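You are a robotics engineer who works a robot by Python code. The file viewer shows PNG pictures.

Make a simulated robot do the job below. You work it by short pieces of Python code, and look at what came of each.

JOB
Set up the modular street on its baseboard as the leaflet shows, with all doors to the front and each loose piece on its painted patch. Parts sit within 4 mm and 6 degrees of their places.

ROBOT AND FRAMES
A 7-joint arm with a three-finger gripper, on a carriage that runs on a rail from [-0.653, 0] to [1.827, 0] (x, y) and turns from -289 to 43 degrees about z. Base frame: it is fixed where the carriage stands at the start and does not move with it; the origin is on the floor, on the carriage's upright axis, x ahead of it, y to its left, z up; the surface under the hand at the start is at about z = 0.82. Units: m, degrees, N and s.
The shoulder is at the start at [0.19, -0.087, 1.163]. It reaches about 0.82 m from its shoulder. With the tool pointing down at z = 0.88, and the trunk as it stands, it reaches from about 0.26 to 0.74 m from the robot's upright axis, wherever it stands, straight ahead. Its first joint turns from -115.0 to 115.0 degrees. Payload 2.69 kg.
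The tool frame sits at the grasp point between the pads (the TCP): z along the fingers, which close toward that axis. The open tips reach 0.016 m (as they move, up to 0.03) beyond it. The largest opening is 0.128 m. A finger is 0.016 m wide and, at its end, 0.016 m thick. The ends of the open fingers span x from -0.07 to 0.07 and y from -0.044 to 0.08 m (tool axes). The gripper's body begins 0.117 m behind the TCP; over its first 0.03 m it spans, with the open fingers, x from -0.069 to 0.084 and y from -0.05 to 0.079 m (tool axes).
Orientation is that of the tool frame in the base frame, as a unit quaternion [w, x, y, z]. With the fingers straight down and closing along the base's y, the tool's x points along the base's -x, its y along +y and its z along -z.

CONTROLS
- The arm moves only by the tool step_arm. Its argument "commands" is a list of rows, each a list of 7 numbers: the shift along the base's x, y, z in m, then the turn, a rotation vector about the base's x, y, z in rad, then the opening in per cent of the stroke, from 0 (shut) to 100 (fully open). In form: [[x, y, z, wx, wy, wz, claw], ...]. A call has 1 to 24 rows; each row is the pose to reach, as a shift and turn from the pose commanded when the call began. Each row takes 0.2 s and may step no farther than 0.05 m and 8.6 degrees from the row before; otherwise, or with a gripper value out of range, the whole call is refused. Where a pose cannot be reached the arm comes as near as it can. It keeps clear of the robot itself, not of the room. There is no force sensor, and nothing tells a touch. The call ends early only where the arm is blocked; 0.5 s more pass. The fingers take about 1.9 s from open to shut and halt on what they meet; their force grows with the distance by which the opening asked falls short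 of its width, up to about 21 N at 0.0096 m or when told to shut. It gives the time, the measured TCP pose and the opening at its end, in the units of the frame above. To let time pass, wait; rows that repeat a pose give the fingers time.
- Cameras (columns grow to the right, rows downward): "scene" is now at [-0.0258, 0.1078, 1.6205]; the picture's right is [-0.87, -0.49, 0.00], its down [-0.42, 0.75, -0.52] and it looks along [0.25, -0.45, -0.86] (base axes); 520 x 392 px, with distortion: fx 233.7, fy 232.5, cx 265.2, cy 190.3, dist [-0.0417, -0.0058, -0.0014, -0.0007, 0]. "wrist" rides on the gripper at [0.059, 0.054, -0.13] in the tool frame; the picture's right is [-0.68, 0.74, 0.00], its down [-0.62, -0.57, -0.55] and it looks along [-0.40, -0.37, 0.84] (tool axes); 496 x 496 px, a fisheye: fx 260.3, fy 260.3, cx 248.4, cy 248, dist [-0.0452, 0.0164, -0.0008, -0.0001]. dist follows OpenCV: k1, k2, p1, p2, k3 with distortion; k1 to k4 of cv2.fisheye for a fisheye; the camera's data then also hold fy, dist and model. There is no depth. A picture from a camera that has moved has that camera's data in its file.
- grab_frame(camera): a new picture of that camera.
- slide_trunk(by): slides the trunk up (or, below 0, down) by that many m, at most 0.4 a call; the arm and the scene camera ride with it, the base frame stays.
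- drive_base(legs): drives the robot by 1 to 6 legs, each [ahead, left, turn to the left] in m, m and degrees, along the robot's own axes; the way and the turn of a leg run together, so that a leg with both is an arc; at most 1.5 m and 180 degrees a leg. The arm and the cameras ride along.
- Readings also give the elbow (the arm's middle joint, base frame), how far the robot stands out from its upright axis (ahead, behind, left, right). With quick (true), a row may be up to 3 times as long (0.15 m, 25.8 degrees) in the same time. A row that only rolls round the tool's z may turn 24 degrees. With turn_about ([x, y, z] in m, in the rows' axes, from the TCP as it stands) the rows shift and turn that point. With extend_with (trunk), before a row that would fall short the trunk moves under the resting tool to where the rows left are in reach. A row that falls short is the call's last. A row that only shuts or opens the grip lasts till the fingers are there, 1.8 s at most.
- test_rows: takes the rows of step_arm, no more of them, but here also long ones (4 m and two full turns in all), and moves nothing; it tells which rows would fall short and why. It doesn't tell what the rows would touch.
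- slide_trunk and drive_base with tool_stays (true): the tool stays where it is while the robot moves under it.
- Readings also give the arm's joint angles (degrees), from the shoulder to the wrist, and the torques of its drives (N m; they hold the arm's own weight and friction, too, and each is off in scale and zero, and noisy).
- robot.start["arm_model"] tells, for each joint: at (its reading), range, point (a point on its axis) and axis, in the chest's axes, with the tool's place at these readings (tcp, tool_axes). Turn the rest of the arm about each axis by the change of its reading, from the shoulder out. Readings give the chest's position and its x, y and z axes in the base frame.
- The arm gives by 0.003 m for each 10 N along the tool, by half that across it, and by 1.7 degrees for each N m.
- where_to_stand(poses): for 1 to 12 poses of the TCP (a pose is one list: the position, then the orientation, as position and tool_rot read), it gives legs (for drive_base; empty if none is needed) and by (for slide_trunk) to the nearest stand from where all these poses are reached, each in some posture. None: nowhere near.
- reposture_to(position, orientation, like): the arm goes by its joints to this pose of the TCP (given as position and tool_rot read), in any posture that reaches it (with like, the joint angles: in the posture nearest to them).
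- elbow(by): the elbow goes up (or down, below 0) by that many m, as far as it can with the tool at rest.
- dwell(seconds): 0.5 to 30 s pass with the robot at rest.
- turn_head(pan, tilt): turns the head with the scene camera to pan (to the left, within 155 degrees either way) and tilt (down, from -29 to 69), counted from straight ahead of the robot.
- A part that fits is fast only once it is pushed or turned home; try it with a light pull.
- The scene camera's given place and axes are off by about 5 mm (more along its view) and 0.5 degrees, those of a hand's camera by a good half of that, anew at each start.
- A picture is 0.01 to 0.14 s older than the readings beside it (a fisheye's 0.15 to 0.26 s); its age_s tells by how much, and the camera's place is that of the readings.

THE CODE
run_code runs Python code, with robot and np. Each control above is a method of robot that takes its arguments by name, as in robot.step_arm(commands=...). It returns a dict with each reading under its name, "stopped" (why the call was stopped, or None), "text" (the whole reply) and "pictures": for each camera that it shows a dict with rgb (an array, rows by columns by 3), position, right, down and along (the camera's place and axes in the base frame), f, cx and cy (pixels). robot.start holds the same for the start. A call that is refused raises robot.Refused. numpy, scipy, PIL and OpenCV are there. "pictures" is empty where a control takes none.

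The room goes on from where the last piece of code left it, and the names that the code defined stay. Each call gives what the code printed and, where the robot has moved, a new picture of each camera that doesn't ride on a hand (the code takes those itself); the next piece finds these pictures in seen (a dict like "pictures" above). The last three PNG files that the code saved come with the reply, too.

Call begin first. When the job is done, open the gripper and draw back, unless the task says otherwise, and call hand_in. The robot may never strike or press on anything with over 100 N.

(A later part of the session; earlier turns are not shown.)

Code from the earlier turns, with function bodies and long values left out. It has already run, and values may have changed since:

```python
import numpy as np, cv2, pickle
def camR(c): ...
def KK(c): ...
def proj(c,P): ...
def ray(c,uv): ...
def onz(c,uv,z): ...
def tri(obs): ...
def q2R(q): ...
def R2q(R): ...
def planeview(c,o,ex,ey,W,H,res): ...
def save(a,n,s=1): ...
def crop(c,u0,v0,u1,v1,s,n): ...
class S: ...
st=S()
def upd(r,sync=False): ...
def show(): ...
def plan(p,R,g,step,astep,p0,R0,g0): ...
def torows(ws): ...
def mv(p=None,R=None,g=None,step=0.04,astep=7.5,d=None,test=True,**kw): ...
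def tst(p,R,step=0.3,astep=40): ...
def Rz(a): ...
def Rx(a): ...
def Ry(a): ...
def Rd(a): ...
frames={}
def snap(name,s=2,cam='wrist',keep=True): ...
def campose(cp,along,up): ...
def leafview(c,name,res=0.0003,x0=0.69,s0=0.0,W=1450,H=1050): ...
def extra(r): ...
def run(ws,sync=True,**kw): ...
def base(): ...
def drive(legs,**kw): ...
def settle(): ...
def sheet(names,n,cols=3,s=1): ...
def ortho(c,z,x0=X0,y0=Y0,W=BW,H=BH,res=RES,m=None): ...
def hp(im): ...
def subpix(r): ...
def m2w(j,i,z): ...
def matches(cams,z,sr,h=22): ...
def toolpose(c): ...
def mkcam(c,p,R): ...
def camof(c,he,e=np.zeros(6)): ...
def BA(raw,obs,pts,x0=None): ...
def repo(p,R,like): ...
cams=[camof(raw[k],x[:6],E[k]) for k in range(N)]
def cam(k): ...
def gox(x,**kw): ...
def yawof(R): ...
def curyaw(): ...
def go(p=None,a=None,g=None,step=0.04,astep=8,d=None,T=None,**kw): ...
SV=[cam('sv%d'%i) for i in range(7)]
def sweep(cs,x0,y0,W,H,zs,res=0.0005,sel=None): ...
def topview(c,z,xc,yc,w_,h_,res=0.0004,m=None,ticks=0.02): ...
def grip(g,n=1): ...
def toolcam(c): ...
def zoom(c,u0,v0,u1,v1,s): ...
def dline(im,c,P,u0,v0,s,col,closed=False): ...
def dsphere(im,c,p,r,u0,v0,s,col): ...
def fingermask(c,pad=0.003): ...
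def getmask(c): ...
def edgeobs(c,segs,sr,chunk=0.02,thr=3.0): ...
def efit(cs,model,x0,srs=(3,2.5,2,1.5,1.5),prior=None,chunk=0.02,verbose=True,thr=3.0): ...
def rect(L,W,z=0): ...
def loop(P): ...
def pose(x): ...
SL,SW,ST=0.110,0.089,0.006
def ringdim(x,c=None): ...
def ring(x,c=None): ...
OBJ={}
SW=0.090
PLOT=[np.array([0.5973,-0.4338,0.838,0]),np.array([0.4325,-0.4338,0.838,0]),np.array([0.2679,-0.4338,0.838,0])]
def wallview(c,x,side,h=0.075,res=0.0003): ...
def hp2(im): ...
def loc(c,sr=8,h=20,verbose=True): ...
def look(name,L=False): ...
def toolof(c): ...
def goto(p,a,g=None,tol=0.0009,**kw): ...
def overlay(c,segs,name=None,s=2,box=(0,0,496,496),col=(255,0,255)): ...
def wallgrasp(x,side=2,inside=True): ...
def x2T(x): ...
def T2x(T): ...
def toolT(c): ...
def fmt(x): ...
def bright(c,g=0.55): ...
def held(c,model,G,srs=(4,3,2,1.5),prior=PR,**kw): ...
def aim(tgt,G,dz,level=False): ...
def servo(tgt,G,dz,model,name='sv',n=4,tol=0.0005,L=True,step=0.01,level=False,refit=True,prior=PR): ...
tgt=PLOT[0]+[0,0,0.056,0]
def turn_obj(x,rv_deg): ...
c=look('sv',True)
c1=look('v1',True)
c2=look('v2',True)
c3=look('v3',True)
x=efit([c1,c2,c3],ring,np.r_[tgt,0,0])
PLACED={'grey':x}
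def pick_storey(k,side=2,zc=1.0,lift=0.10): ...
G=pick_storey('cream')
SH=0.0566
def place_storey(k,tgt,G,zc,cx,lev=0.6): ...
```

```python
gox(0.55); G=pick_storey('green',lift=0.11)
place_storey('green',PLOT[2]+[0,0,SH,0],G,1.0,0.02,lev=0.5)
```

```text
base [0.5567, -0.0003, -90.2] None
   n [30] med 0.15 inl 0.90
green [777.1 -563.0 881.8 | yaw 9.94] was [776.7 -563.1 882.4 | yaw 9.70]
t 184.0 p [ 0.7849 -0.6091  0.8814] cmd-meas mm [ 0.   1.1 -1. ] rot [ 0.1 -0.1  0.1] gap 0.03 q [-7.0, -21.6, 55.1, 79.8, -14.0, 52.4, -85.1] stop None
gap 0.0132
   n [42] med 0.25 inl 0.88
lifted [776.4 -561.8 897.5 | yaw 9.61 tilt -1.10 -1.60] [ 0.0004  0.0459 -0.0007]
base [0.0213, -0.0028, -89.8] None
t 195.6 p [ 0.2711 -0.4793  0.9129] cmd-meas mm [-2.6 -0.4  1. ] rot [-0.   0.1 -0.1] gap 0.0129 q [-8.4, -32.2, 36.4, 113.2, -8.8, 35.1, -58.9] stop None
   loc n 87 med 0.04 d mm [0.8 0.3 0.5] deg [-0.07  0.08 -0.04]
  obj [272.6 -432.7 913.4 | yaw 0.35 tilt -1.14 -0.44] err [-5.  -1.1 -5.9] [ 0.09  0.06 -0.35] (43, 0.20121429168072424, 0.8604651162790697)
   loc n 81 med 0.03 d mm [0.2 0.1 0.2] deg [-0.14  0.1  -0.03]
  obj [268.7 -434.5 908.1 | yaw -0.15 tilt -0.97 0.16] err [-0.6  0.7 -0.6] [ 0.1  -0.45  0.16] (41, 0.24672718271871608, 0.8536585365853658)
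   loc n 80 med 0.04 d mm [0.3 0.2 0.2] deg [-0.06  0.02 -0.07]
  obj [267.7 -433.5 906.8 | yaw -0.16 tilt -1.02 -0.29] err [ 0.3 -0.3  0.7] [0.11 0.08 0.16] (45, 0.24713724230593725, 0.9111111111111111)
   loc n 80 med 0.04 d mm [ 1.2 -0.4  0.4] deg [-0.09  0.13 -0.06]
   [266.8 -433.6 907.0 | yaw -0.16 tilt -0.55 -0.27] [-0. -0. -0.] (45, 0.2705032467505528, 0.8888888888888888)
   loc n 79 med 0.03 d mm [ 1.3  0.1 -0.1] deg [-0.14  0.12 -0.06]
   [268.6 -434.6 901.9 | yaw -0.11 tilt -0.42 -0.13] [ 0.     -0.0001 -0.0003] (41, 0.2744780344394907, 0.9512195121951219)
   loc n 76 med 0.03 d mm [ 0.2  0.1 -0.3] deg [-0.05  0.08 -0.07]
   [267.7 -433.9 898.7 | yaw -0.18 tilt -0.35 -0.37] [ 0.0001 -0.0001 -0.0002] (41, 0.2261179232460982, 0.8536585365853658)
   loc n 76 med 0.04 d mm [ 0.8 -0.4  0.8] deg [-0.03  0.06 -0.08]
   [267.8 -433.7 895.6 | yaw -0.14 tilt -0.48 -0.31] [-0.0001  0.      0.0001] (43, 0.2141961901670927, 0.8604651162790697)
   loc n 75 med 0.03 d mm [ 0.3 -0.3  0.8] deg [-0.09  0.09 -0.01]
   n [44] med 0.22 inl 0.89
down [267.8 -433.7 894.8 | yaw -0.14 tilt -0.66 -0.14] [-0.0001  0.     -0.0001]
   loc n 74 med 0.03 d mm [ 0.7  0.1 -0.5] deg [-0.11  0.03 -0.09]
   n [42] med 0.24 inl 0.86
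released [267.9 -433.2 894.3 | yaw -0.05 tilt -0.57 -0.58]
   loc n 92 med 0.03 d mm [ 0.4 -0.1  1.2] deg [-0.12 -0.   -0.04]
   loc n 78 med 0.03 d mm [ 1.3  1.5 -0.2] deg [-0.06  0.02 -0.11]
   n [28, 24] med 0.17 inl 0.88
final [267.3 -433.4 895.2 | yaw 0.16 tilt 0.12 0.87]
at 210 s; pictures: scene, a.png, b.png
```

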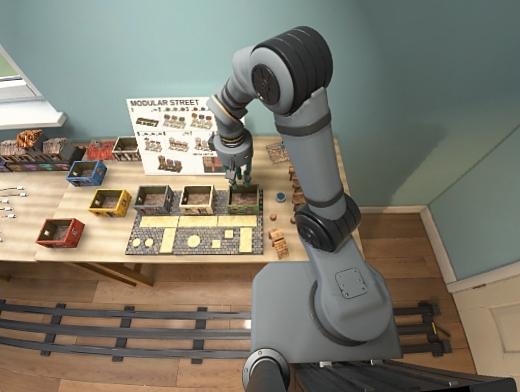

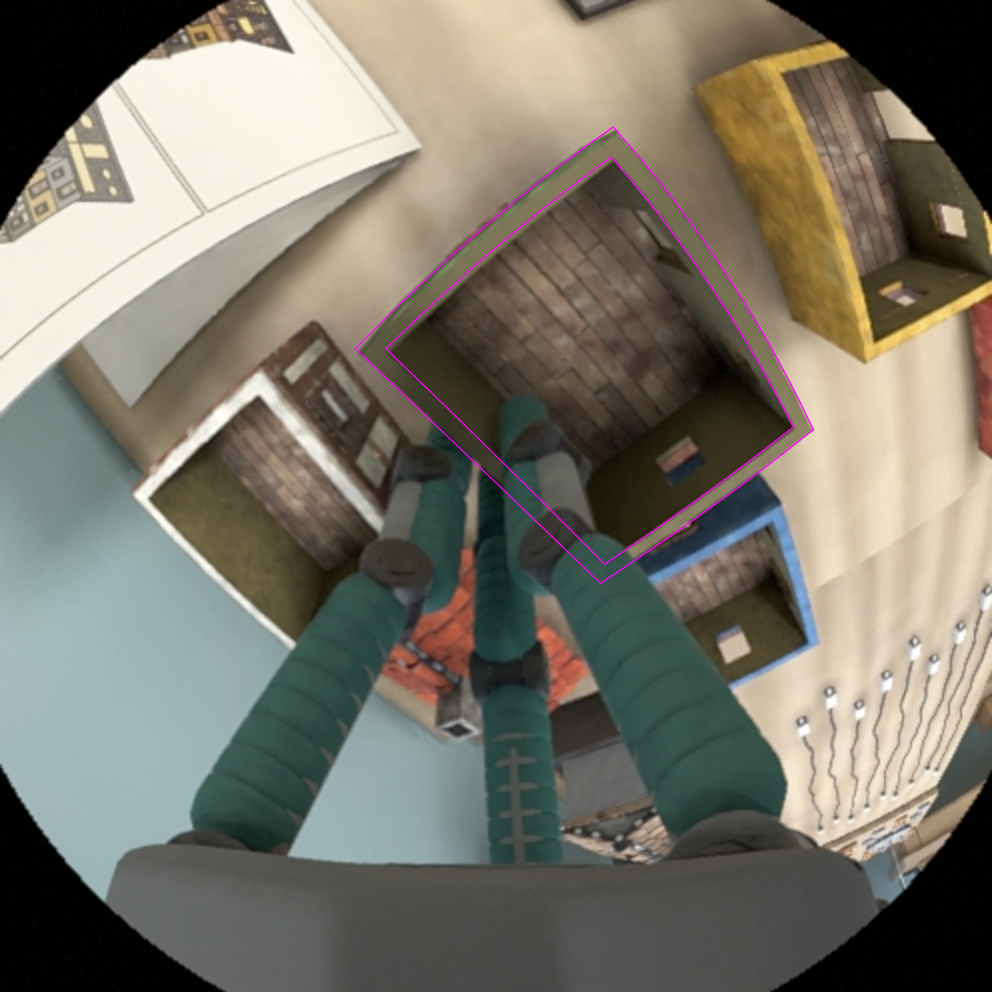

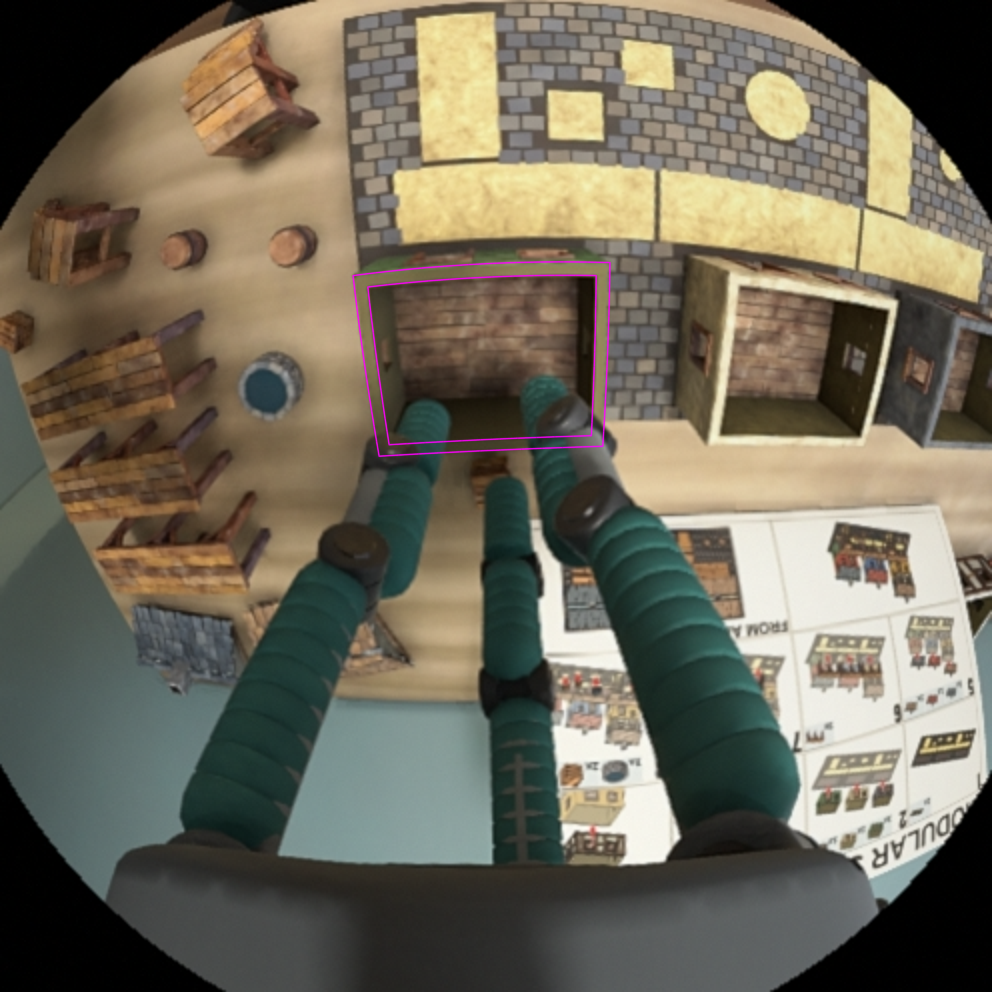

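```python
go((0.25,-0.44,1.02),-50,100); gox(-0.18)
vs=[((0.10,-0.38,0.99),-45),((0.02,-0.42,0.99),-45),((0.10,-0.36,0.98),-135),((0.06,-0.40,0.98),-205),((0.04,-0.55,0.99),-135),((0.05,-0.60,0.99),-45),((0.0,-0.55,1.0),20),((0.08,-0.38,0.98),30)]
RV=[]
for i,(p,a) in enumerate(vs):
    go(p,a); RV.append(look('rv%d'%i)); show()
sheet(['rv%d'%i for i in range(8)],'a.png',4,1)
```

```text
base [-0.179, 0.0004, -90.0] None
t 215.2 p [ 0.1005 -0.3799  0.988 ] cmd-meas mm [-0.5 -0.1  2. ] rot [0.  0.1 0. ] gap 0.128 q [-21.0, -31.3, 16.1, 126.6, -11.0, 43.1, -4.0] stop None
t 217.4 p [ 0.0199 -0.4212  0.9895] cmd-meas mm [0.1 1.2 0.5] rot [0.  0.1 0. ] gap 0.128 q [-10.4, -29.2, 13.9, 130.1, -10.5, 41.7, -16.2] stop None
t 220.7 p [ 0.0998 -0.36    0.9794] cmd-meas mm [0.2 0.  0.6] rot [ 0.  -0.1 -0. ] gap 0.128 q [-35.5, -12.2, 13.6, 134.0, -9.7, 37.8, 83.2] stop None
t 223.5 p [ 0.0602 -0.3993  0.9807] cmd-meas mm [-0.2 -0.7 -0.7] rot [0.1 0.1 0.1] gap 0.128 q [-39.6, 6.8, 13.9, 133.3, -9.6, 37.8, 138.0] stop None
t 226.2 p [ 0.0407 -0.5507  0.9886] cmd-meas mm [-0.7  0.7  1.4] rot [0.1 0.3 0.3] gap 0.128 q [-19.7, -6.1, 31.6, 98.9, -15.2, 57.7, 55.6] stop None
t 229.4 p [ 0.0514 -0.6003  0.9892] cmd-meas mm [-1.4  0.3  0.8] rot [-0.2  0.2  0.2] gap 0.128 q [-10.6, -17.0, 41.6, 79.1, -19.0, 69.8, -36.5] stop None
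t 232.2 p [ 0.0016 -0.5501  0.9991] cmd-meas mm [-1.6  0.1  0.9] rot [0.1 0.1 0.2] gap 0.128 q [0.9, -29.7, 30.3, 98.2, -16.1, 60.3, -97.2] stop None
t 234.1 p [ 0.0809 -0.3811  0.9798] cmd-meas mm [-0.9  1.1  0.2] rot [-0.   0.1  0.2] gap 0.128 q [-8.2, -46.9, 18.6, 125.3, -10.7, 41.9, -75.6] stop None
at 234 s; pictures: scene, a.png
```

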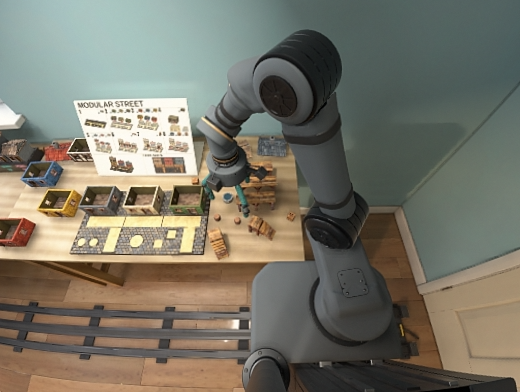

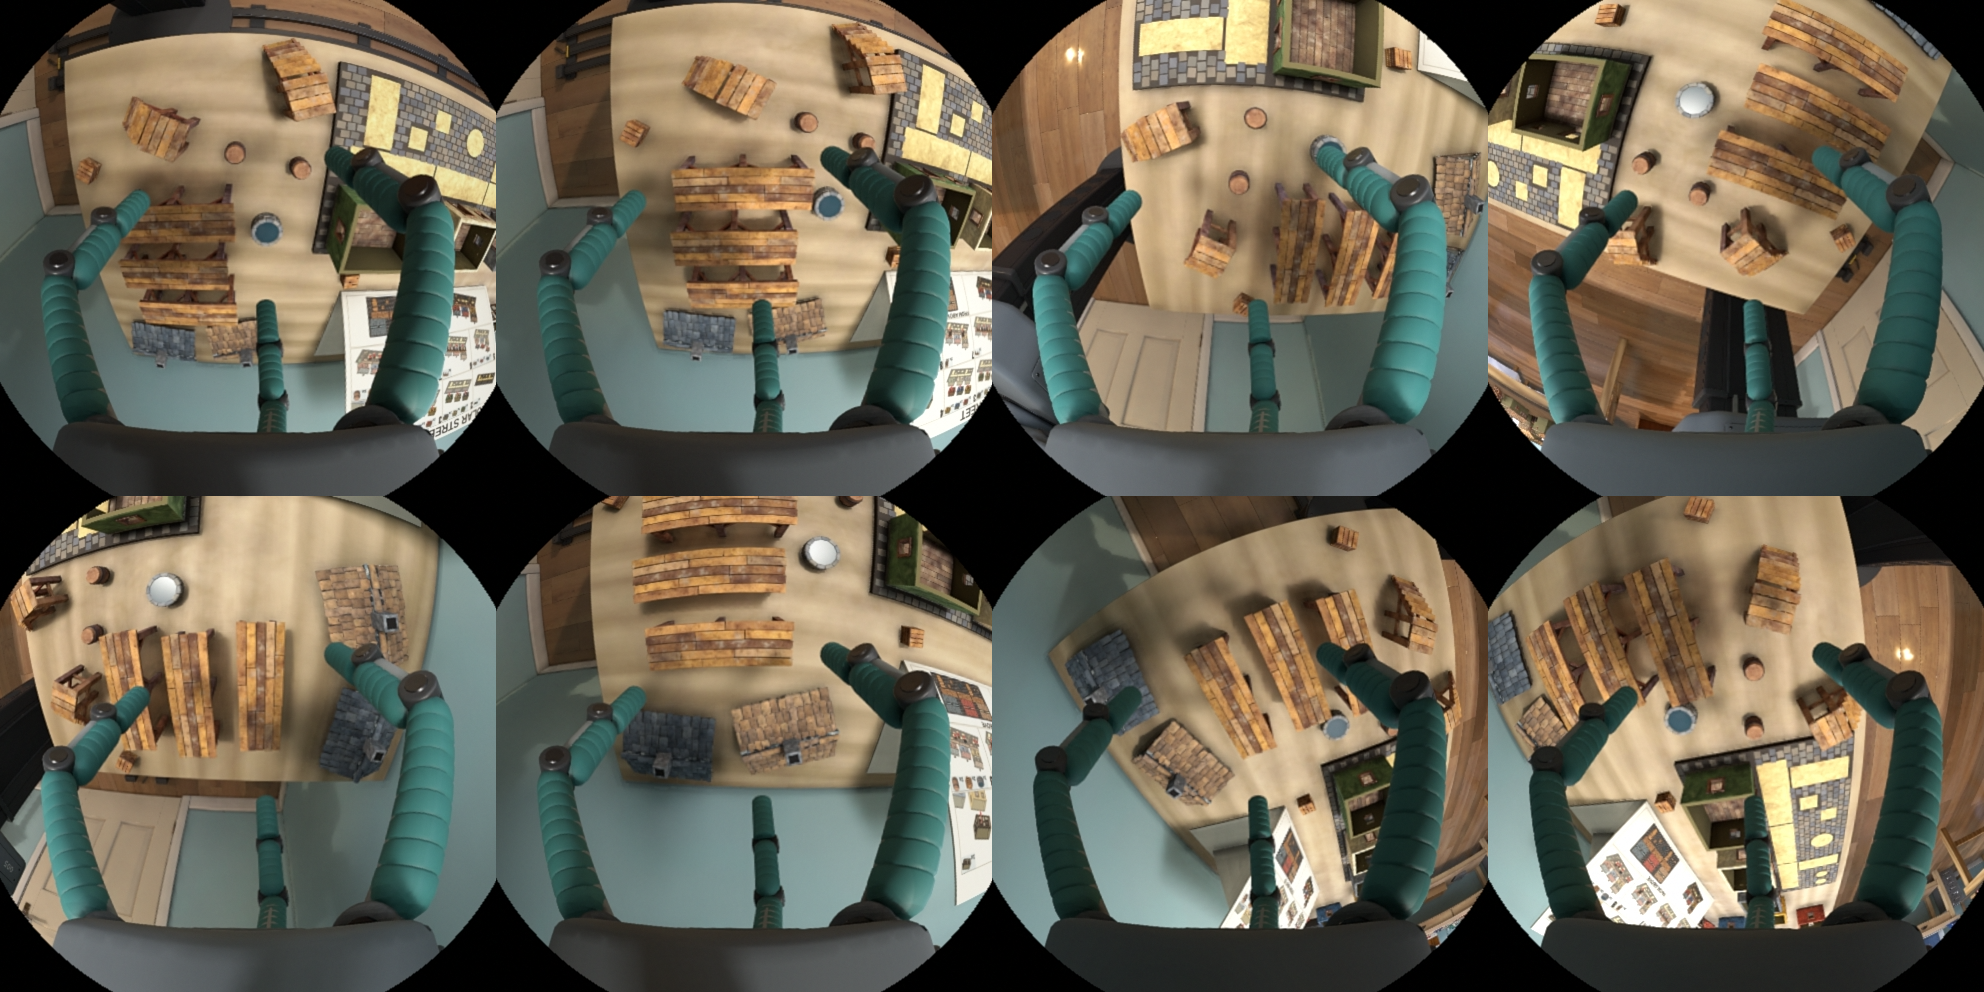

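```python
go((0.08,-0.40,1.04),0,24); gox(0.52)
G=pick_storey('red',lift=0.11)
def above(k,i): 
    x=PLACED[k]; return np.array([(x[0]+PLOT[i][0])/2,(x[1]+PLOT[i][1])/2,0.8947+SH,0])
place_storey('red',above('green',2),G,1.03,0.02,lev=0.5)
```

```text
base [0.5227, -0.0019, -90.5] None
   n [28] med 0.17 inl 0.93
red [912.3 -305.6 881.4 | yaw 1.45] was [911.2 -306.0 882.0 | yaw 1.31]
t 244.1 p [ 0.9138 -0.352   0.8792] cmd-meas mm [-0.3  0.8  0.8] rot [-0.2 -0.   0.3] gap 0.031 q [-22.9, -43.4, 43.3, 109.7, -7.6, 31.2, -33.6] stop None
gap 0.013
   n [43] med 0.27 inl 0.79
lifted [910.9 -304.9 897.7 | yaw 1.54 tilt -0.42 -0.54] [ 0.0022  0.0459 -0.0023]
base [0.0212, -0.0008, -90.4] None
t 256.3 p [ 0.2707 -0.477   0.9691] cmd-meas mm [-0.9 -2.6 -0.1] rot [-0.2  0.1 -0.1] gap 0.0127 q [-8.2, -33.1, 28.7, 110.1, -12.2, 48.0, -62.1] stop None
   loc n 95 med 0.03 d mm [ 0.9  0.2 -0.3] deg [-0.14  0.   -0.07]
  obj [268.6 -431.9 971.4 | yaw 0.16 tilt -0.48 -0.37] err [-1.1 -1.8 -7. ] [-0.09  0.09 -0.16] (44, 0.29595359078030525, 0.8636363636363636)
   loc n 95 med 0.03 d mm [ 0.6 -0.1  0.2] deg [-0.1   0.02 -0.11]
  obj [267.8 -433.4 964.0 | yaw 0.14 tilt -0.66 -0.35] err [-0.3 -0.2  0.4] [-0.07  0.09 -0.15] (45, 0.26544003765039537, 0.8444444444444444)
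   loc n 95 med 0.04 d mm [0.4 0.3 0.1] deg [-0.19  0.06 -0.05]
   [268.1 -434.0 963.5 | yaw -0.17 tilt -0.46 -0.42] [0.     0.     0.0001] (45, 0.2657268723677275, 0.8444444444444444)
   loc n 95 med 0.04 d mm [0.9 0.2 0.2] deg [-0.15  0.06 -0.09]
   [267.1 -433.9 959.8 | yaw -0.24 tilt -0.48 -0.56] [ 0.      0.     -0.0001] (45, 0.20802976296807074, 0.8666666666666667)
   loc n 94 med 0.04 d mm [ 0.5  0.1 -0.1] deg [-0.2   0.06 -0.08]
   [267.4 -434.2 954.9 | yaw -0.20 tilt -0.42 -0.28] [-0. -0. -0.] (43, 0.2361668551388877, 0.8604651162790697)
   loc n 94 med 0.03 d mm [ 0.9  0.1 -0.3] deg [-0.11  0.07 -0.11]
   [267.3 -434.2 952.6 | yaw -0.24 tilt -0.34 -0.50] [-0.      0.      0.0001] (45, 0.21563159107306537, 0.8444444444444444)
   loc n 94 med 0.03 d mm [ 1.7  1.  -0.6] deg [-0.18  0.08 -0.17]
   n [42] med 0.23 inl 0.86
down [267.4 -434.0 952.5 | yaw -0.19 tilt -0.54 -0.29] [ 0. -0. -0.]
   loc n 93 med 0.03 d mm [ 0.3  0.3 -0.3] deg [-0.09  0.06 -0.19]
   n [40] med 0.23 inl 0.85
released [267.2 -433.2 952.5 | yaw -0.28 tilt -0.69 -0.34]
   loc n 96 med 0.04 d mm [ 1.1  0.4 -0. ] deg [-0.05  0.07 -0.11]
   loc n 94 med 0.03 d mm [ 1.   0.7 -0.7] deg [0.   0.05 0.  ]
   n [27, 23] med 0.24 inl 0.92
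final [266.8 -433.8 952.7 | yaw -0.21 tilt 1.93 0.94]
at 270 s; pictures: scene, a.png, b.png
```

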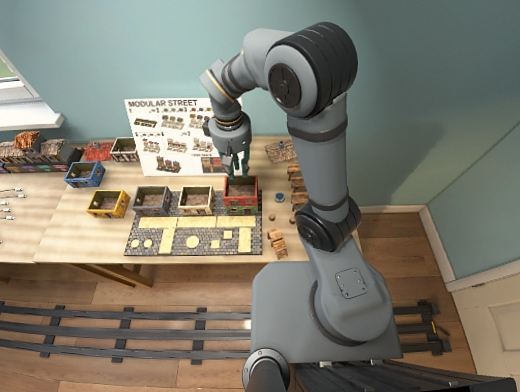

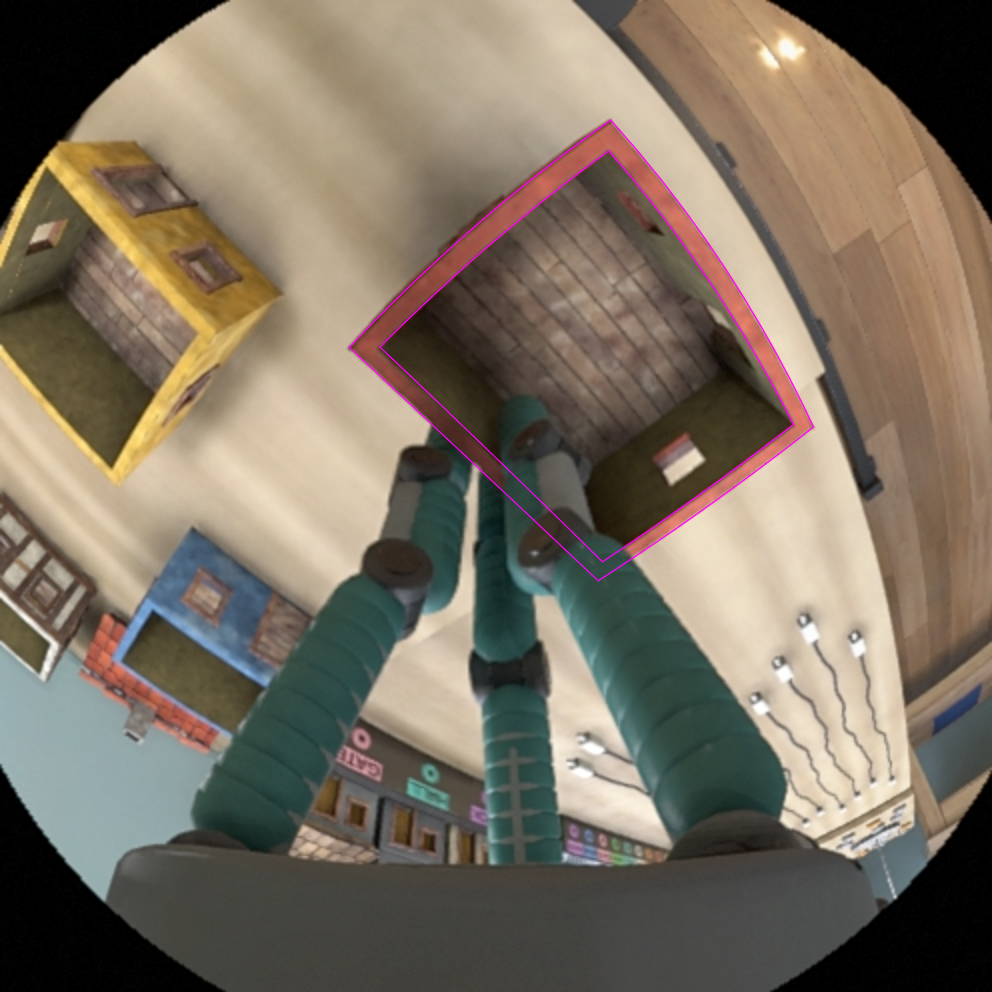

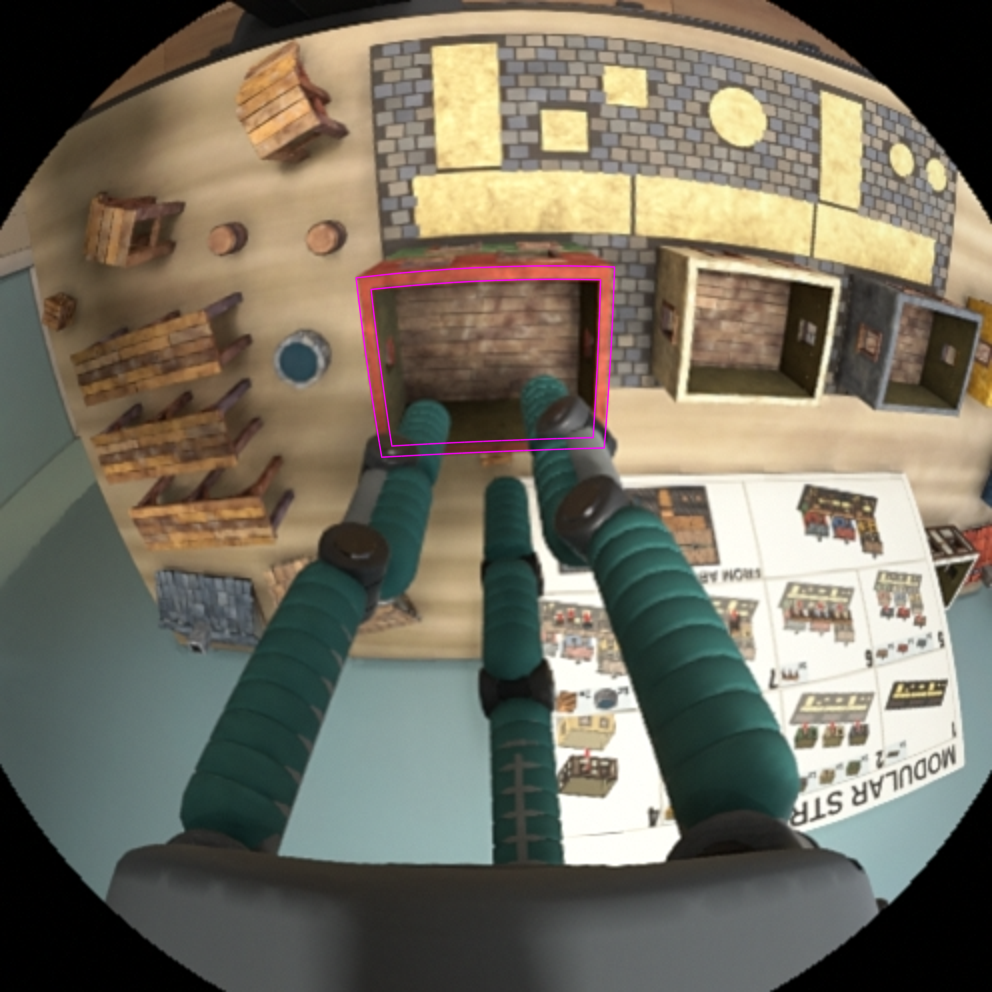

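```python
go((0.40,-0.33,1.04),-45,100); gox(-0.15)
go((0.28,-0.28,0.99),-45); c1=look('k1',True); show()
go((0.13,-0.40,1.00),35); c2=look('k2',True); show()
xs=np.r_[PLOT[2][:2],0.9525,0]
def wallview(c,x,side,h=0.13,res=0.0003):
    p,R=pose(x); Q=rect(SL,SW)@R.T+p; A,B=Q[side],Q[(side+1)%4]; e=(B-A)/np.linalg.norm(B-A)
    im=planeview(c,A-0.01*e+[0,0,0.005],e,(0,0,-1),int(0.13/res),int(h/res),res).copy()
    for d in range(0,int(h*1000),5):
        i=int((0.005+d/1000)/res); cv2.line(im,(0,i),(12,i),(0,255,255),1); cv2.line(im,(200,i),(204,i),(0,255,255),1); cv2.putText(im,str(d),(13,i+3),0,0.3,(0,255,255))
    return im
save(np.hstack([wallview(bright(c1,.8),xs,0),wallview(bright(c2,.8),xs,1)]),'a.png',2)
print(fmt(efit([c1,c2,frames['v1_'],frames['v2_']],ring,np.r_[xs,0,0])))
```

```text
base [-0.1487, -0.0023, -90.2] None
   loc n 56 med 0.04 d mm [ 0.8  0.1 -0.7] deg [-0.04  0.01 -0.06]
t 274.6 p [ 0.2785 -0.2811  0.9902] cmd-meas mm [ 1.5  1.1 -0.2] rot [-0.3 -0.  -0.3] gap 0.1281 q [-39.1, -34.7, 25.6, 109.3, -13.6, 52.5, 14.0] stop None
   loc n 52 med 0.07 d mm [ 0.2 -0.1 -0.5] deg [-0.02 -0.02 -0.  ]
t 277.5 p [ 0.1318 -0.4009  0.9991] cmd-meas mm [-1.8  0.9  0.9] rot [0.  0.  0.1] gap 0.1281 q [-11.7, -41.9, 19.5, 117.4, -13.0, 50.3, -85.1] stop None
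   n [21, 23, 28, 23] med 0.23 inl 0.79
[266.8 -433.7 953.3 | yaw -0.15 tilt 0.65 0.82]
at 277 s; pictures: scene, a.png
```

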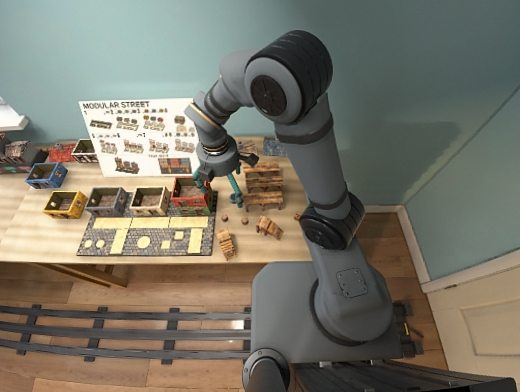

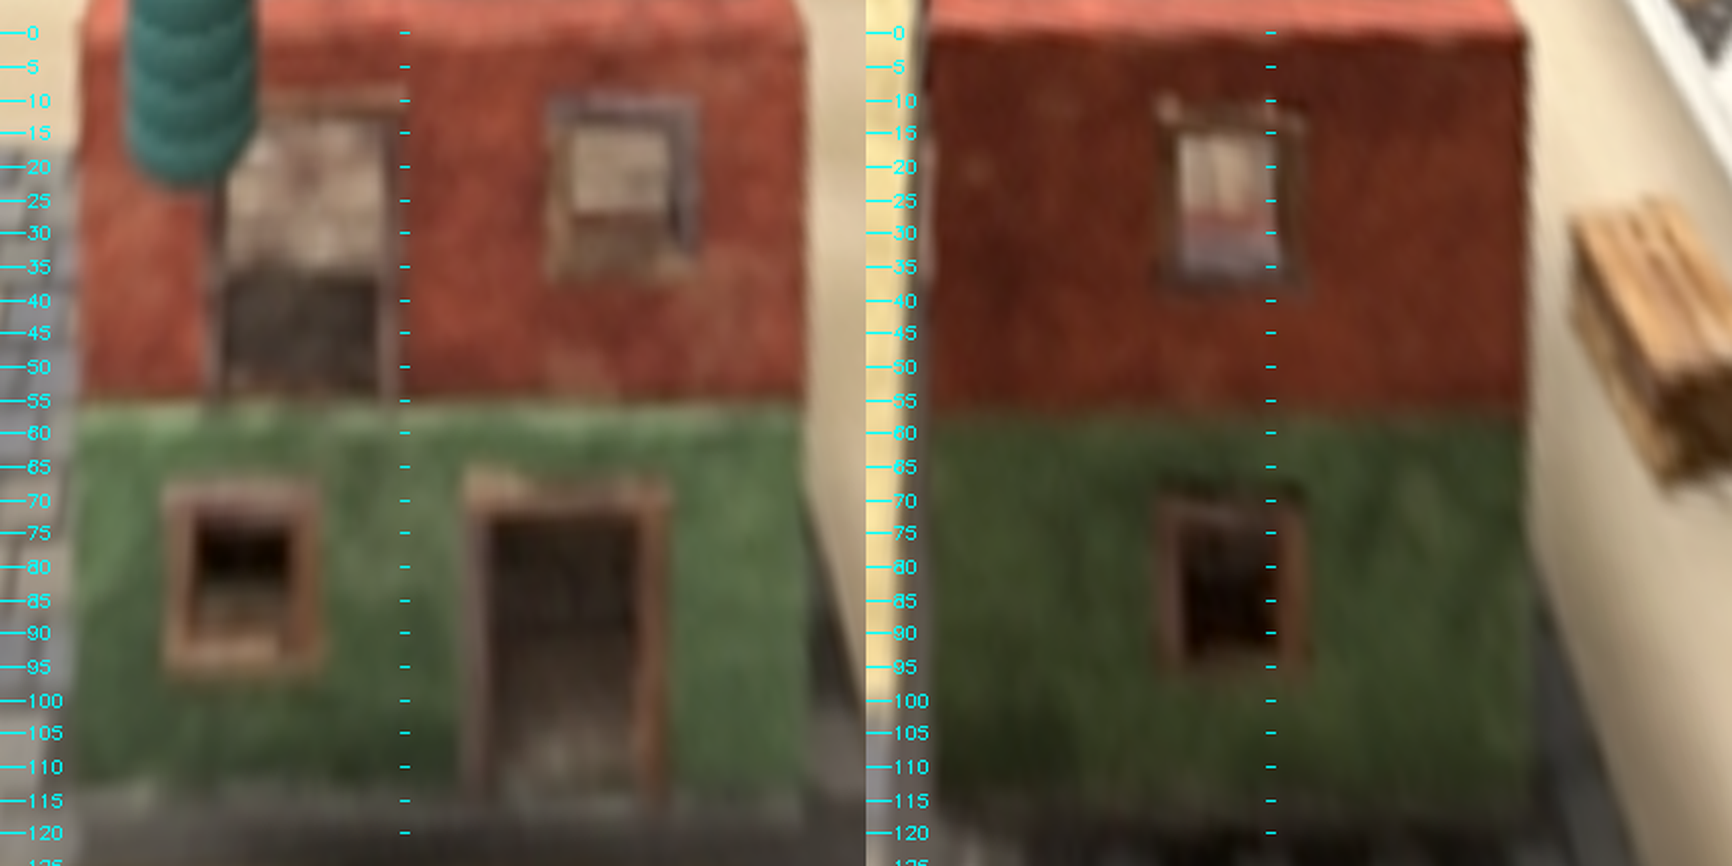

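```python
go(d=(0,0,0.05),g=24); go((0.15,-0.44,1.05),0); gox(0.66)
G=pick_storey('blue',lift=0.11)
def above(k,i,z): 
    x=PLACED[k]; return np.array([(x[0]+PLOT[i][0])/2,(x[1]+PLOT[i][1])/2,z,0])
place_storey('blue',above('cream',1,0.9523),G,1.03,0.17,lev=0.4)
```

```text
base [0.6623, 0.0034, -90.5] None
   n [28] med 0.14 inl 1.00
blue [916.2 -567.0 881.6 | yaw 2.01] was [915.5 -567.7 882.3 | yaw 1.91]
t 292.1 p [ 0.9176 -0.6122  0.8799] cmd-meas mm [ 0.2 -0.4  0.4] rot [-0.1 -0.1  0.1] gap 0.0305 q [-10.4, -20.0, 58.0, 73.6, -14.9, 56.5, -77.2] stop None
gap 0.0131
   n [42] med 0.23 inl 0.90
lifted [915.8 -565.8 895.7 | yaw 1.83 tilt -0.30 -0.23] [ 0.001   0.0459 -0.002 ]
base [0.1807, 0.0009, -90.2] None
t 303.7 p [ 0.4337 -0.4795  0.9713] cmd-meas mm [-0.3 -0.1 -1. ] rot [ 0.2 -0.1  0.1] gap 0.0128 q [-9.2, -31.5, 28.3, 110.4, -12.9, 47.9, -61.5] stop None
   loc n 83 med 0.03 d mm [ 0.4 -0.2 -0.3] deg [-0.11 -0.01  0.01]
  obj [433.0 -433.2 972.5 | yaw 0.11 tilt -0.86 -0.02] err [-0.7 -0.4 -7.5] [ 0.37 -0.06 -0.11] (42, 0.19637445913408352, 0.8571428571428571)
   loc n 83 med 0.04 d mm [-0.   0.3 -0.1] deg [-0.    0.   -0.02]
  obj [433.2 -434.7 965.7 | yaw 0.12 tilt -0.31 -0.03] err [-0.9  1.  -0.3] [-0.15 -0.06 -0.12] (43, 0.17591713842229237, 0.8604651162790697)
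   loc n 83 med 0.04 d mm [-0.2 -0.2 -0.3] deg [-0.09 -0.02 -0.07]
  obj [432.2 -434.6 965.8 | yaw 0.11 tilt -0.32 -0.06] err [ 0.1  1.  -0.4] [-0.13 -0.08 -0.11] (44, 0.21904818663968967, 0.8409090909090909)
   loc n 83 med 0.04 d mm [-0.1  0.1  0.1] deg [ 0.    0.01 -0.  ]
   [432.6 -433.6 965.1 | yaw -0.41 tilt 0.06 -0.11] [0. 0. 0.] (44, 0.21833462236755705, 0.8409090909090909)
   loc n 83 med 0.04 d mm [-0.2 -0.2  0.2] deg [-0.   -0.04 -0.05]
   [432.6 -433.8 960.2 | yaw -0.37 tilt 0.02 0.05] [-0.      0.      0.0001] (43, 0.2027924953590572, 0.7906976744186046)
   loc n 81 med 0.03 d mm [ 0.2 -0.2 -0.5] deg [-0.01 -0.04 -0.01]
   [432.1 -433.8 956.4 | yaw -0.37 tilt 0.09 0.01] [-0.0001  0.      0.0001] (43, 0.1826184664696544, 0.8372093023255814)
   loc n 81 med 0.04 d mm [-0.   0.   0.1] deg [ 0.   -0.04 -0.  ]
   [432.2 -434.0 953.1 | yaw -0.40 tilt 0.05 -0.07] [-0.0001  0.      0.    ] (43, 0.15494785149492368, 0.8372093023255814)
   loc n 80 med 0.04 d mm [-0.   0.1 -0.3] deg [-0.03  0.04 -0.06]
   n [43] med 0.17 inl 0.84
down [432.2 -433.6 952.4 | yaw -0.44 tilt -0.11 -0.16] [-0.0001  0.      0.    ]
   loc n 80 med 0.04 d mm [-0.6  0.  -0. ] deg [-0.01  0.   -0.01]
   n [41] med 0.19 inl 0.83
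released [432.4 -432.5 952.3 | yaw -0.44 tilt -0.29 -0.16]
   loc n 88 med 0.04 d mm [ 0.1 -0.1 -0.1] deg [-0.05  0.01 -0.05]
   loc n 112 med 0.04 d mm [-0.4  0.1  0.4] deg [-0.02  0.02 -0.02]
   n [28, 24] med 0.18 inl 0.83
final [431.9 -432.9 952.4 | yaw -0.43 tilt 1.07 0.35]
at 318 s; pictures: scene, a.png, b.png
```

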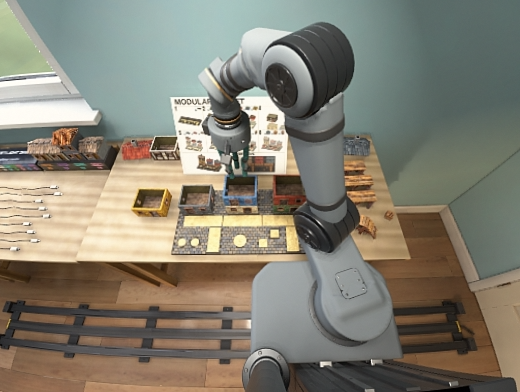

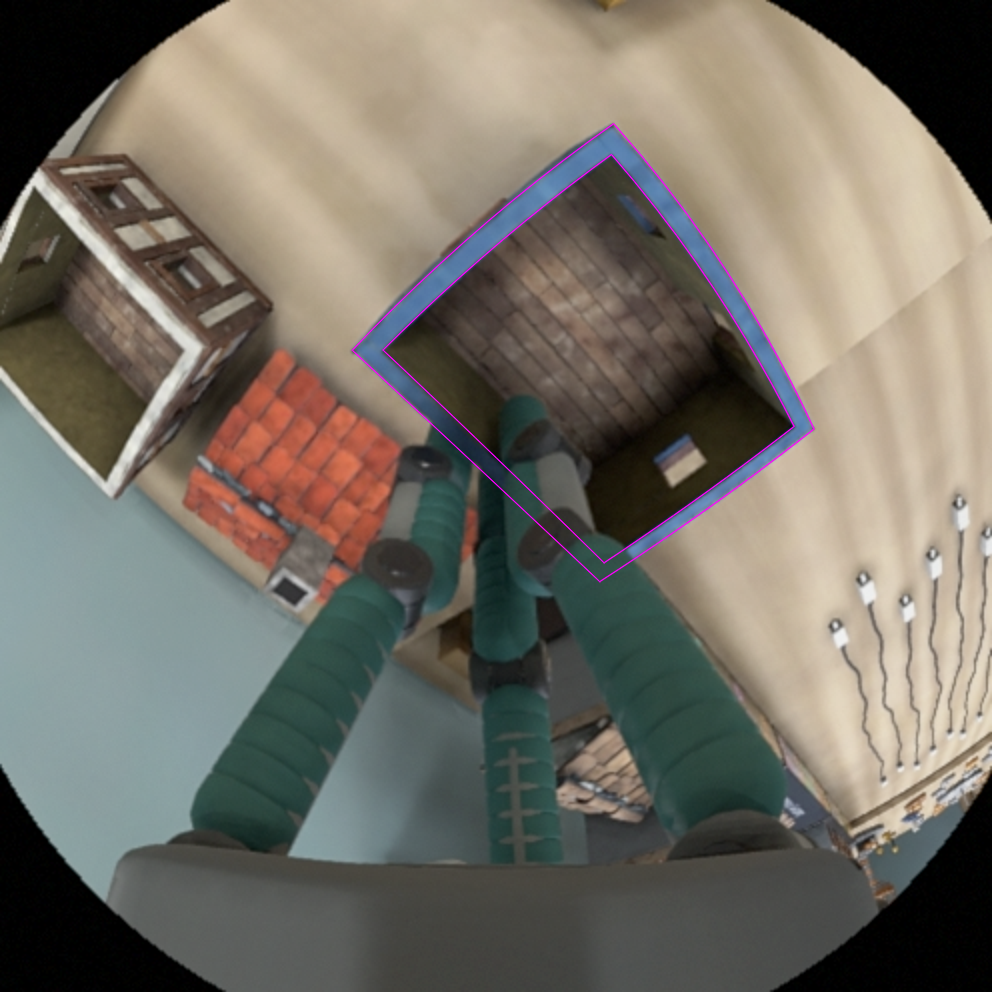

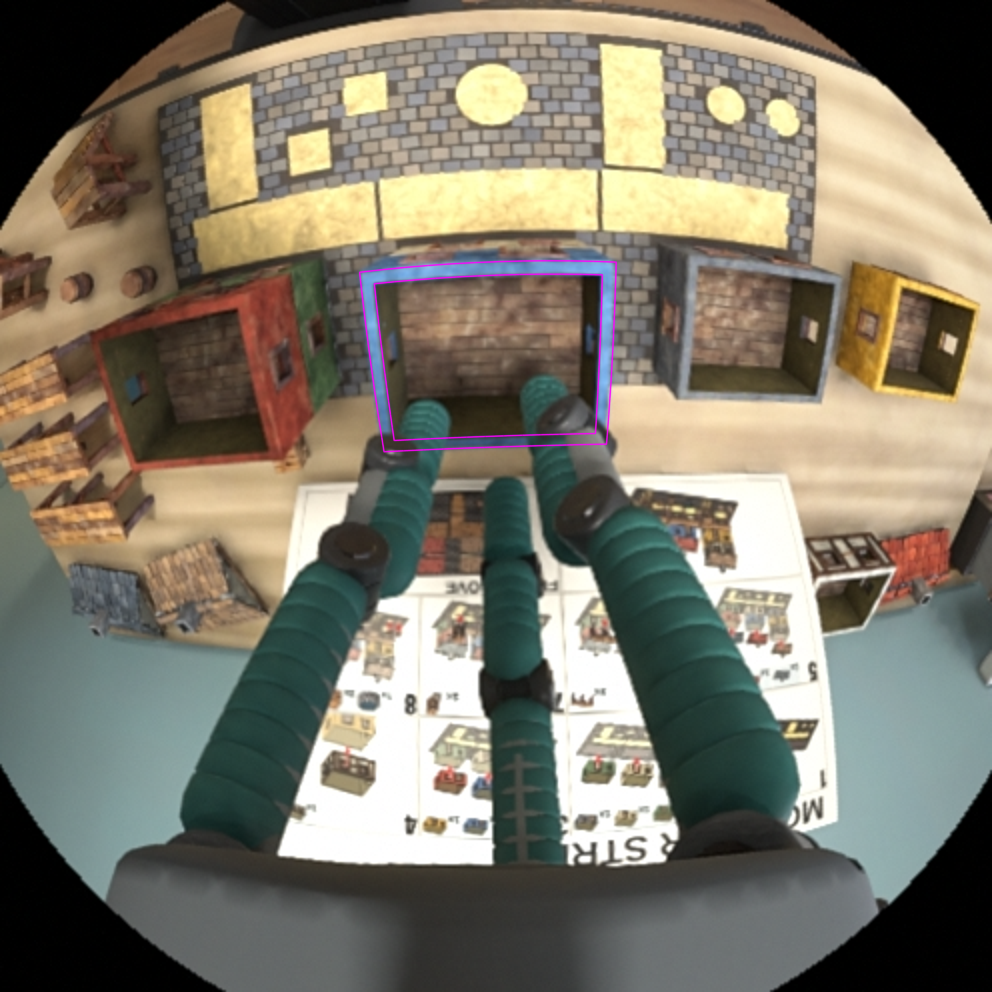

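```python
go((0.45,-0.46,1.05),0); gox(0.47)
G=pick_storey('yellow',lift=0.11)
place_storey('yellow',above('grey',0,0.9523),G,1.03,0.33,lev=0.4)
```

```text
base [0.4705, -0.0042, -90.2] None
   n [28] med 0.10 inl 0.79
yellow [768.6 -427.3 882.1 | yaw -1.49] was [766.8 -428.2 882.0 | yaw -1.70]
t 328.8 p [ 0.7663 -0.4725  0.8803] cmd-meas mm [ 1.1 -0.5 -0.3] rot [-0.2  0.1  0.1] gap 0.0303 q [-12.1, -33.2, 44.5, 106.6, -8.2, 33.6, -52.0] stop None
gap 0.0135
   n [41] med 0.14 inl 0.80
lifted [768.4 -426.0 897.2 | yaw -1.68 tilt -0.36 -0.36] [ 0.0002  0.0459 -0.0021]
base [0.3341, 0.0016, -90.4] None
t 339.2 p [ 0.599  -0.4814  0.971 ] cmd-meas mm [-1.6  1.6 -0.8] rot [0.  0.  0.1] gap 0.0131 q [-10.2, -32.1, 30.1, 107.0, -12.9, 50.0, -61.3] stop None
   loc n 42 med 0.03 d mm [0.3 0.2 0.1] deg [ 0.05 -0.03  0.08]
  obj [598.5 -435.1 972.7 | yaw 0.18 tilt -0.45 -0.42] err [-1.6  1.2 -7.3] [-0.1   0.07 -0.18] (42, 0.14863594210421963, 0.8333333333333334)
   loc n 41 med 0.03 d mm [0.  0.1 0.2] deg [ 0.05 -0.01  0.08]
  obj [596.8 -433.9 965.9 | yaw 0.16 tilt -0.51 -0.45] err [ 0.1  0.  -0.6] [-0.06  0.07 -0.17] (43, 0.13765755401813398, 0.8604651162790697)
   loc n 42 med 0.03 d mm [-0.1 -0.2 -0.1] deg [0.02 0.   0.1 ]
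   [596.9 -432.9 965.8 | yaw 0.17 tilt -0.57 -0.45] [-0.  0.  0.] (43, 0.15725335104399135, 0.8372093023255814)
   loc n 41 med 0.03 d mm [ 0.3 -0.4 -0.4] deg [ 0.01 -0.03  0.04]
   [597.0 -433.6 959.4 | yaw 0.13 tilt -0.54 -0.47] [ 0. -0.  0.] (45, 0.15554754413287297, 0.8444444444444444)
   loc n 40 med 0.03 d mm [-0.1  0.7 -0.7] deg [0.04 0.   0.04]
   [597.0 -434.8 956.2 | yaw 0.10 tilt -0.53 -0.48] [0. 0. 0.] (41, 0.1326257762913336, 0.8780487804878049)
   loc n 40 med 0.03 d mm [-0.3  0.2 -0.1] deg [0.05 0.01 0.08]
   [597.1 -433.8 953.2 | yaw 0.10 tilt -0.53 -0.45] [ 0. -0. -0.] (44, 0.13821041288993577, 0.8636363636363636)
   loc n 40 med 0.03 d mm [ 0.3 -0.2  0.8] deg [ 0.02 -0.02  0.05]
   n [43] med 0.14 inl 0.88
down [596.7 -434.1 952.8 | yaw -0.28 tilt -0.29 -0.56] [ 0.     -0.     -0.0001]
   loc n 40 med 0.04 d mm [-0.2  0.7 -0.8] deg [0.03 0.03 0.03]
   n [42] med 0.15 inl 0.83
released [596.7 -433.9 952.7 | yaw -0.31 tilt -0.24 -0.57]
   loc n 45 med 0.03 d mm [ 0.4  0.  -0. ] deg [ 0.02 -0.03  0.01]
   loc n 98 med 0.04 d mm [-0.2 -0.4 -0.3] deg [ 0.02 -0.   -0.13]
   n [25, 23] med 0.16 inl 0.85
final [596.7 -434.2 953.1 | yaw -0.25 tilt 1.18 0.68]
at 353 s; pictures: scene, a.png, b.png
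```

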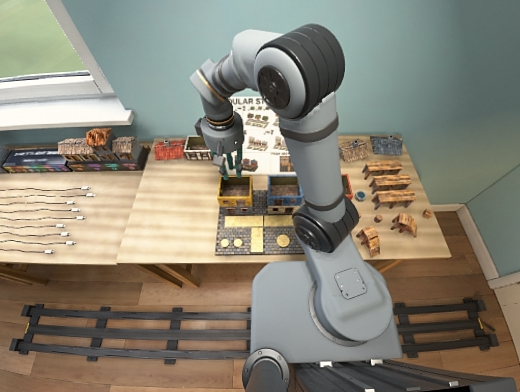

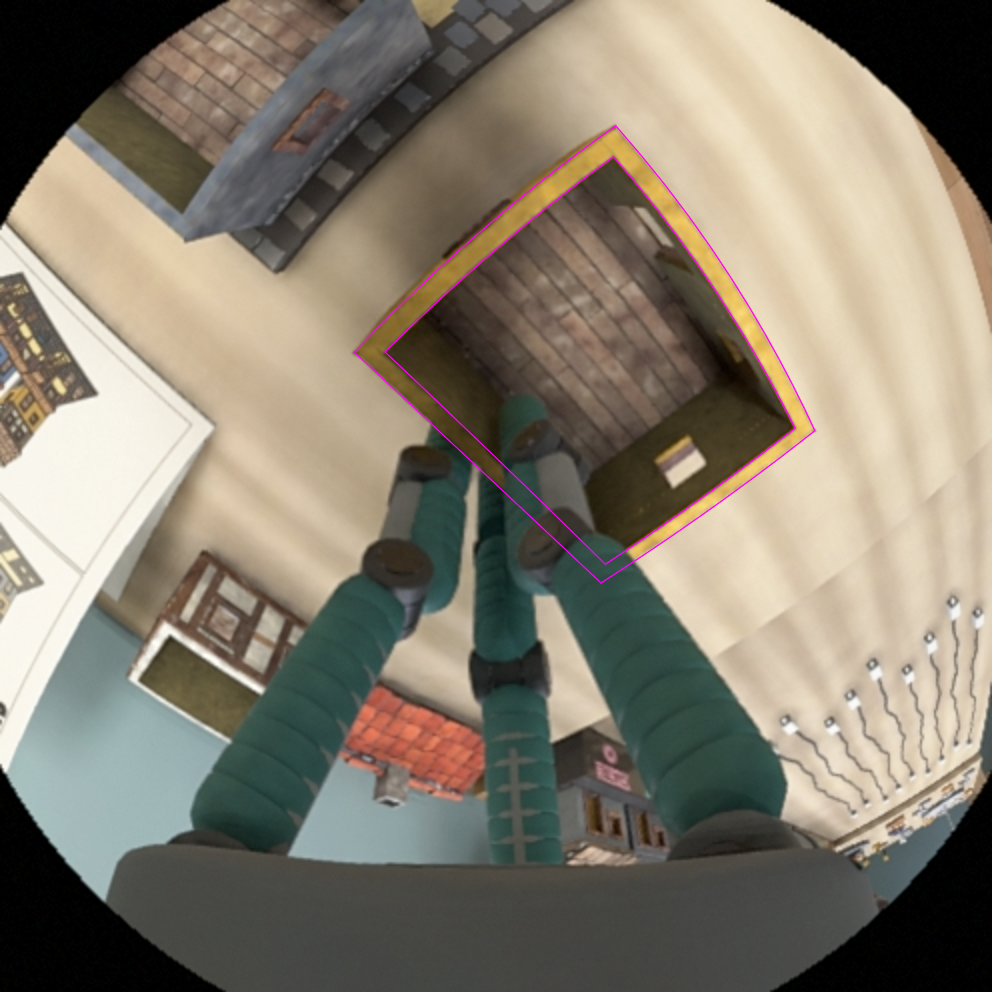

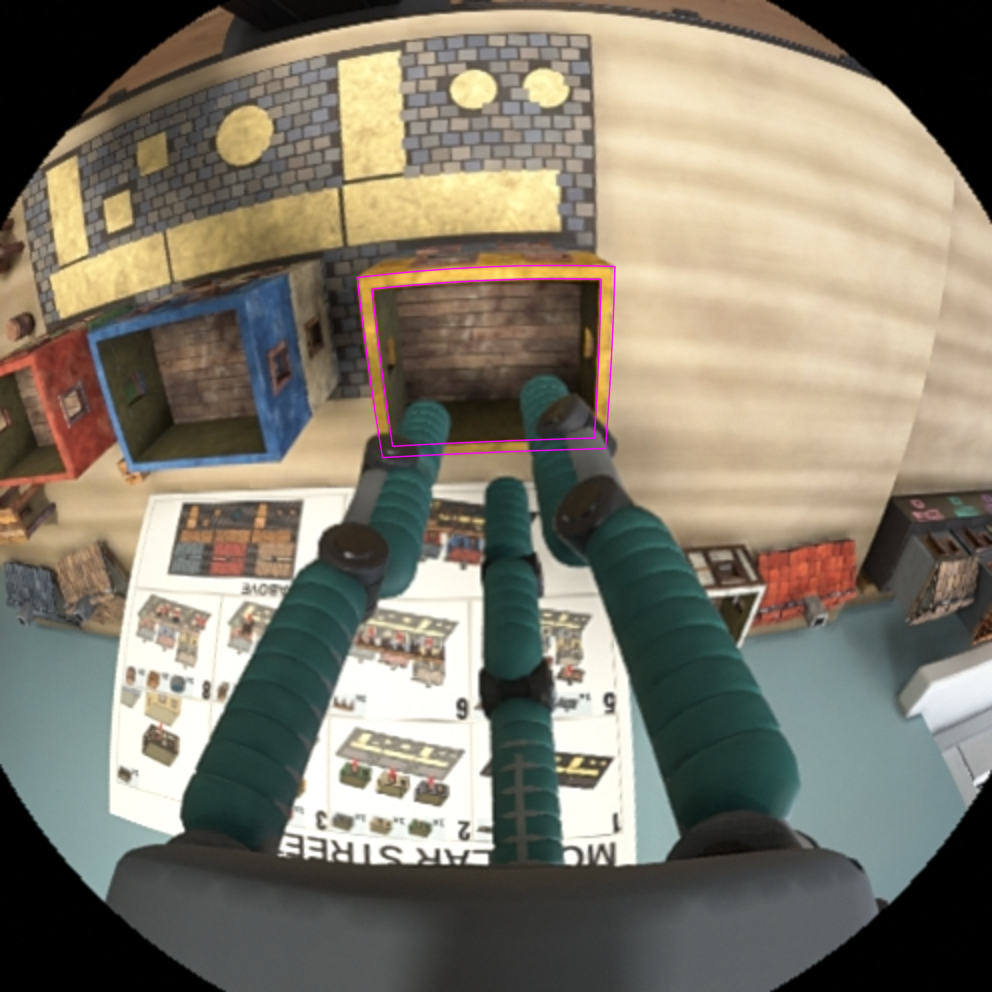

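```python
go((0.62,-0.46,1.05),-45); gox(0.62)
LV=[]
for p,a in [((0.86,-0.60,0.97),-45),((0.86,-0.62,0.97),-110),((0.84,-0.62,0.97),-180)]:
    go(p,a,60); LV.append(look('lv%d'%len(LV))); show()
x=efit(LV+[SV[5],SV[6]],ring,OBJ['timber']); print(fmt(x)); OBJ['timber']=x
sheet(['lv0','lv1','lv2'],'a.png',3,1.3)
```

```text
base [0.617, -0.0014, -90.3] None
t 357.6 p [ 0.8618 -0.6006  0.9712] cmd-meas mm [-1.8  0.6 -1.2] rot [ 0.2 -0.1 -0.1] gap 0.0768 q [-12.6, -16.4, 43.9, 78.9, -18.5, 67.0, -34.8] stop None
t 360.7 p [ 0.8601 -0.6205  0.9709] cmd-meas mm [-0.1  0.5 -0.9] rot [ 0.  0. -0.] gap 0.0768 q [-19.1, -6.2, 47.3, 72.5, -19.7, 70.9, 25.4] stop None
t 363.5 p [ 0.8395 -0.6196  0.9707] cmd-meas mm [ 0.5 -0.4 -0.7] rot [ 0.1  0.  -0.3] gap 0.0768 q [-25.9, 5.3, 45.3, 76.5, -18.7, 68.2, 91.3] stop None
   n [16, 22, 18, 36, 24] med 0.29 inl 0.78
[771.0 -698.1 882.6 | yaw -0.43]
at 363 s; pictures: scene, a.png
```

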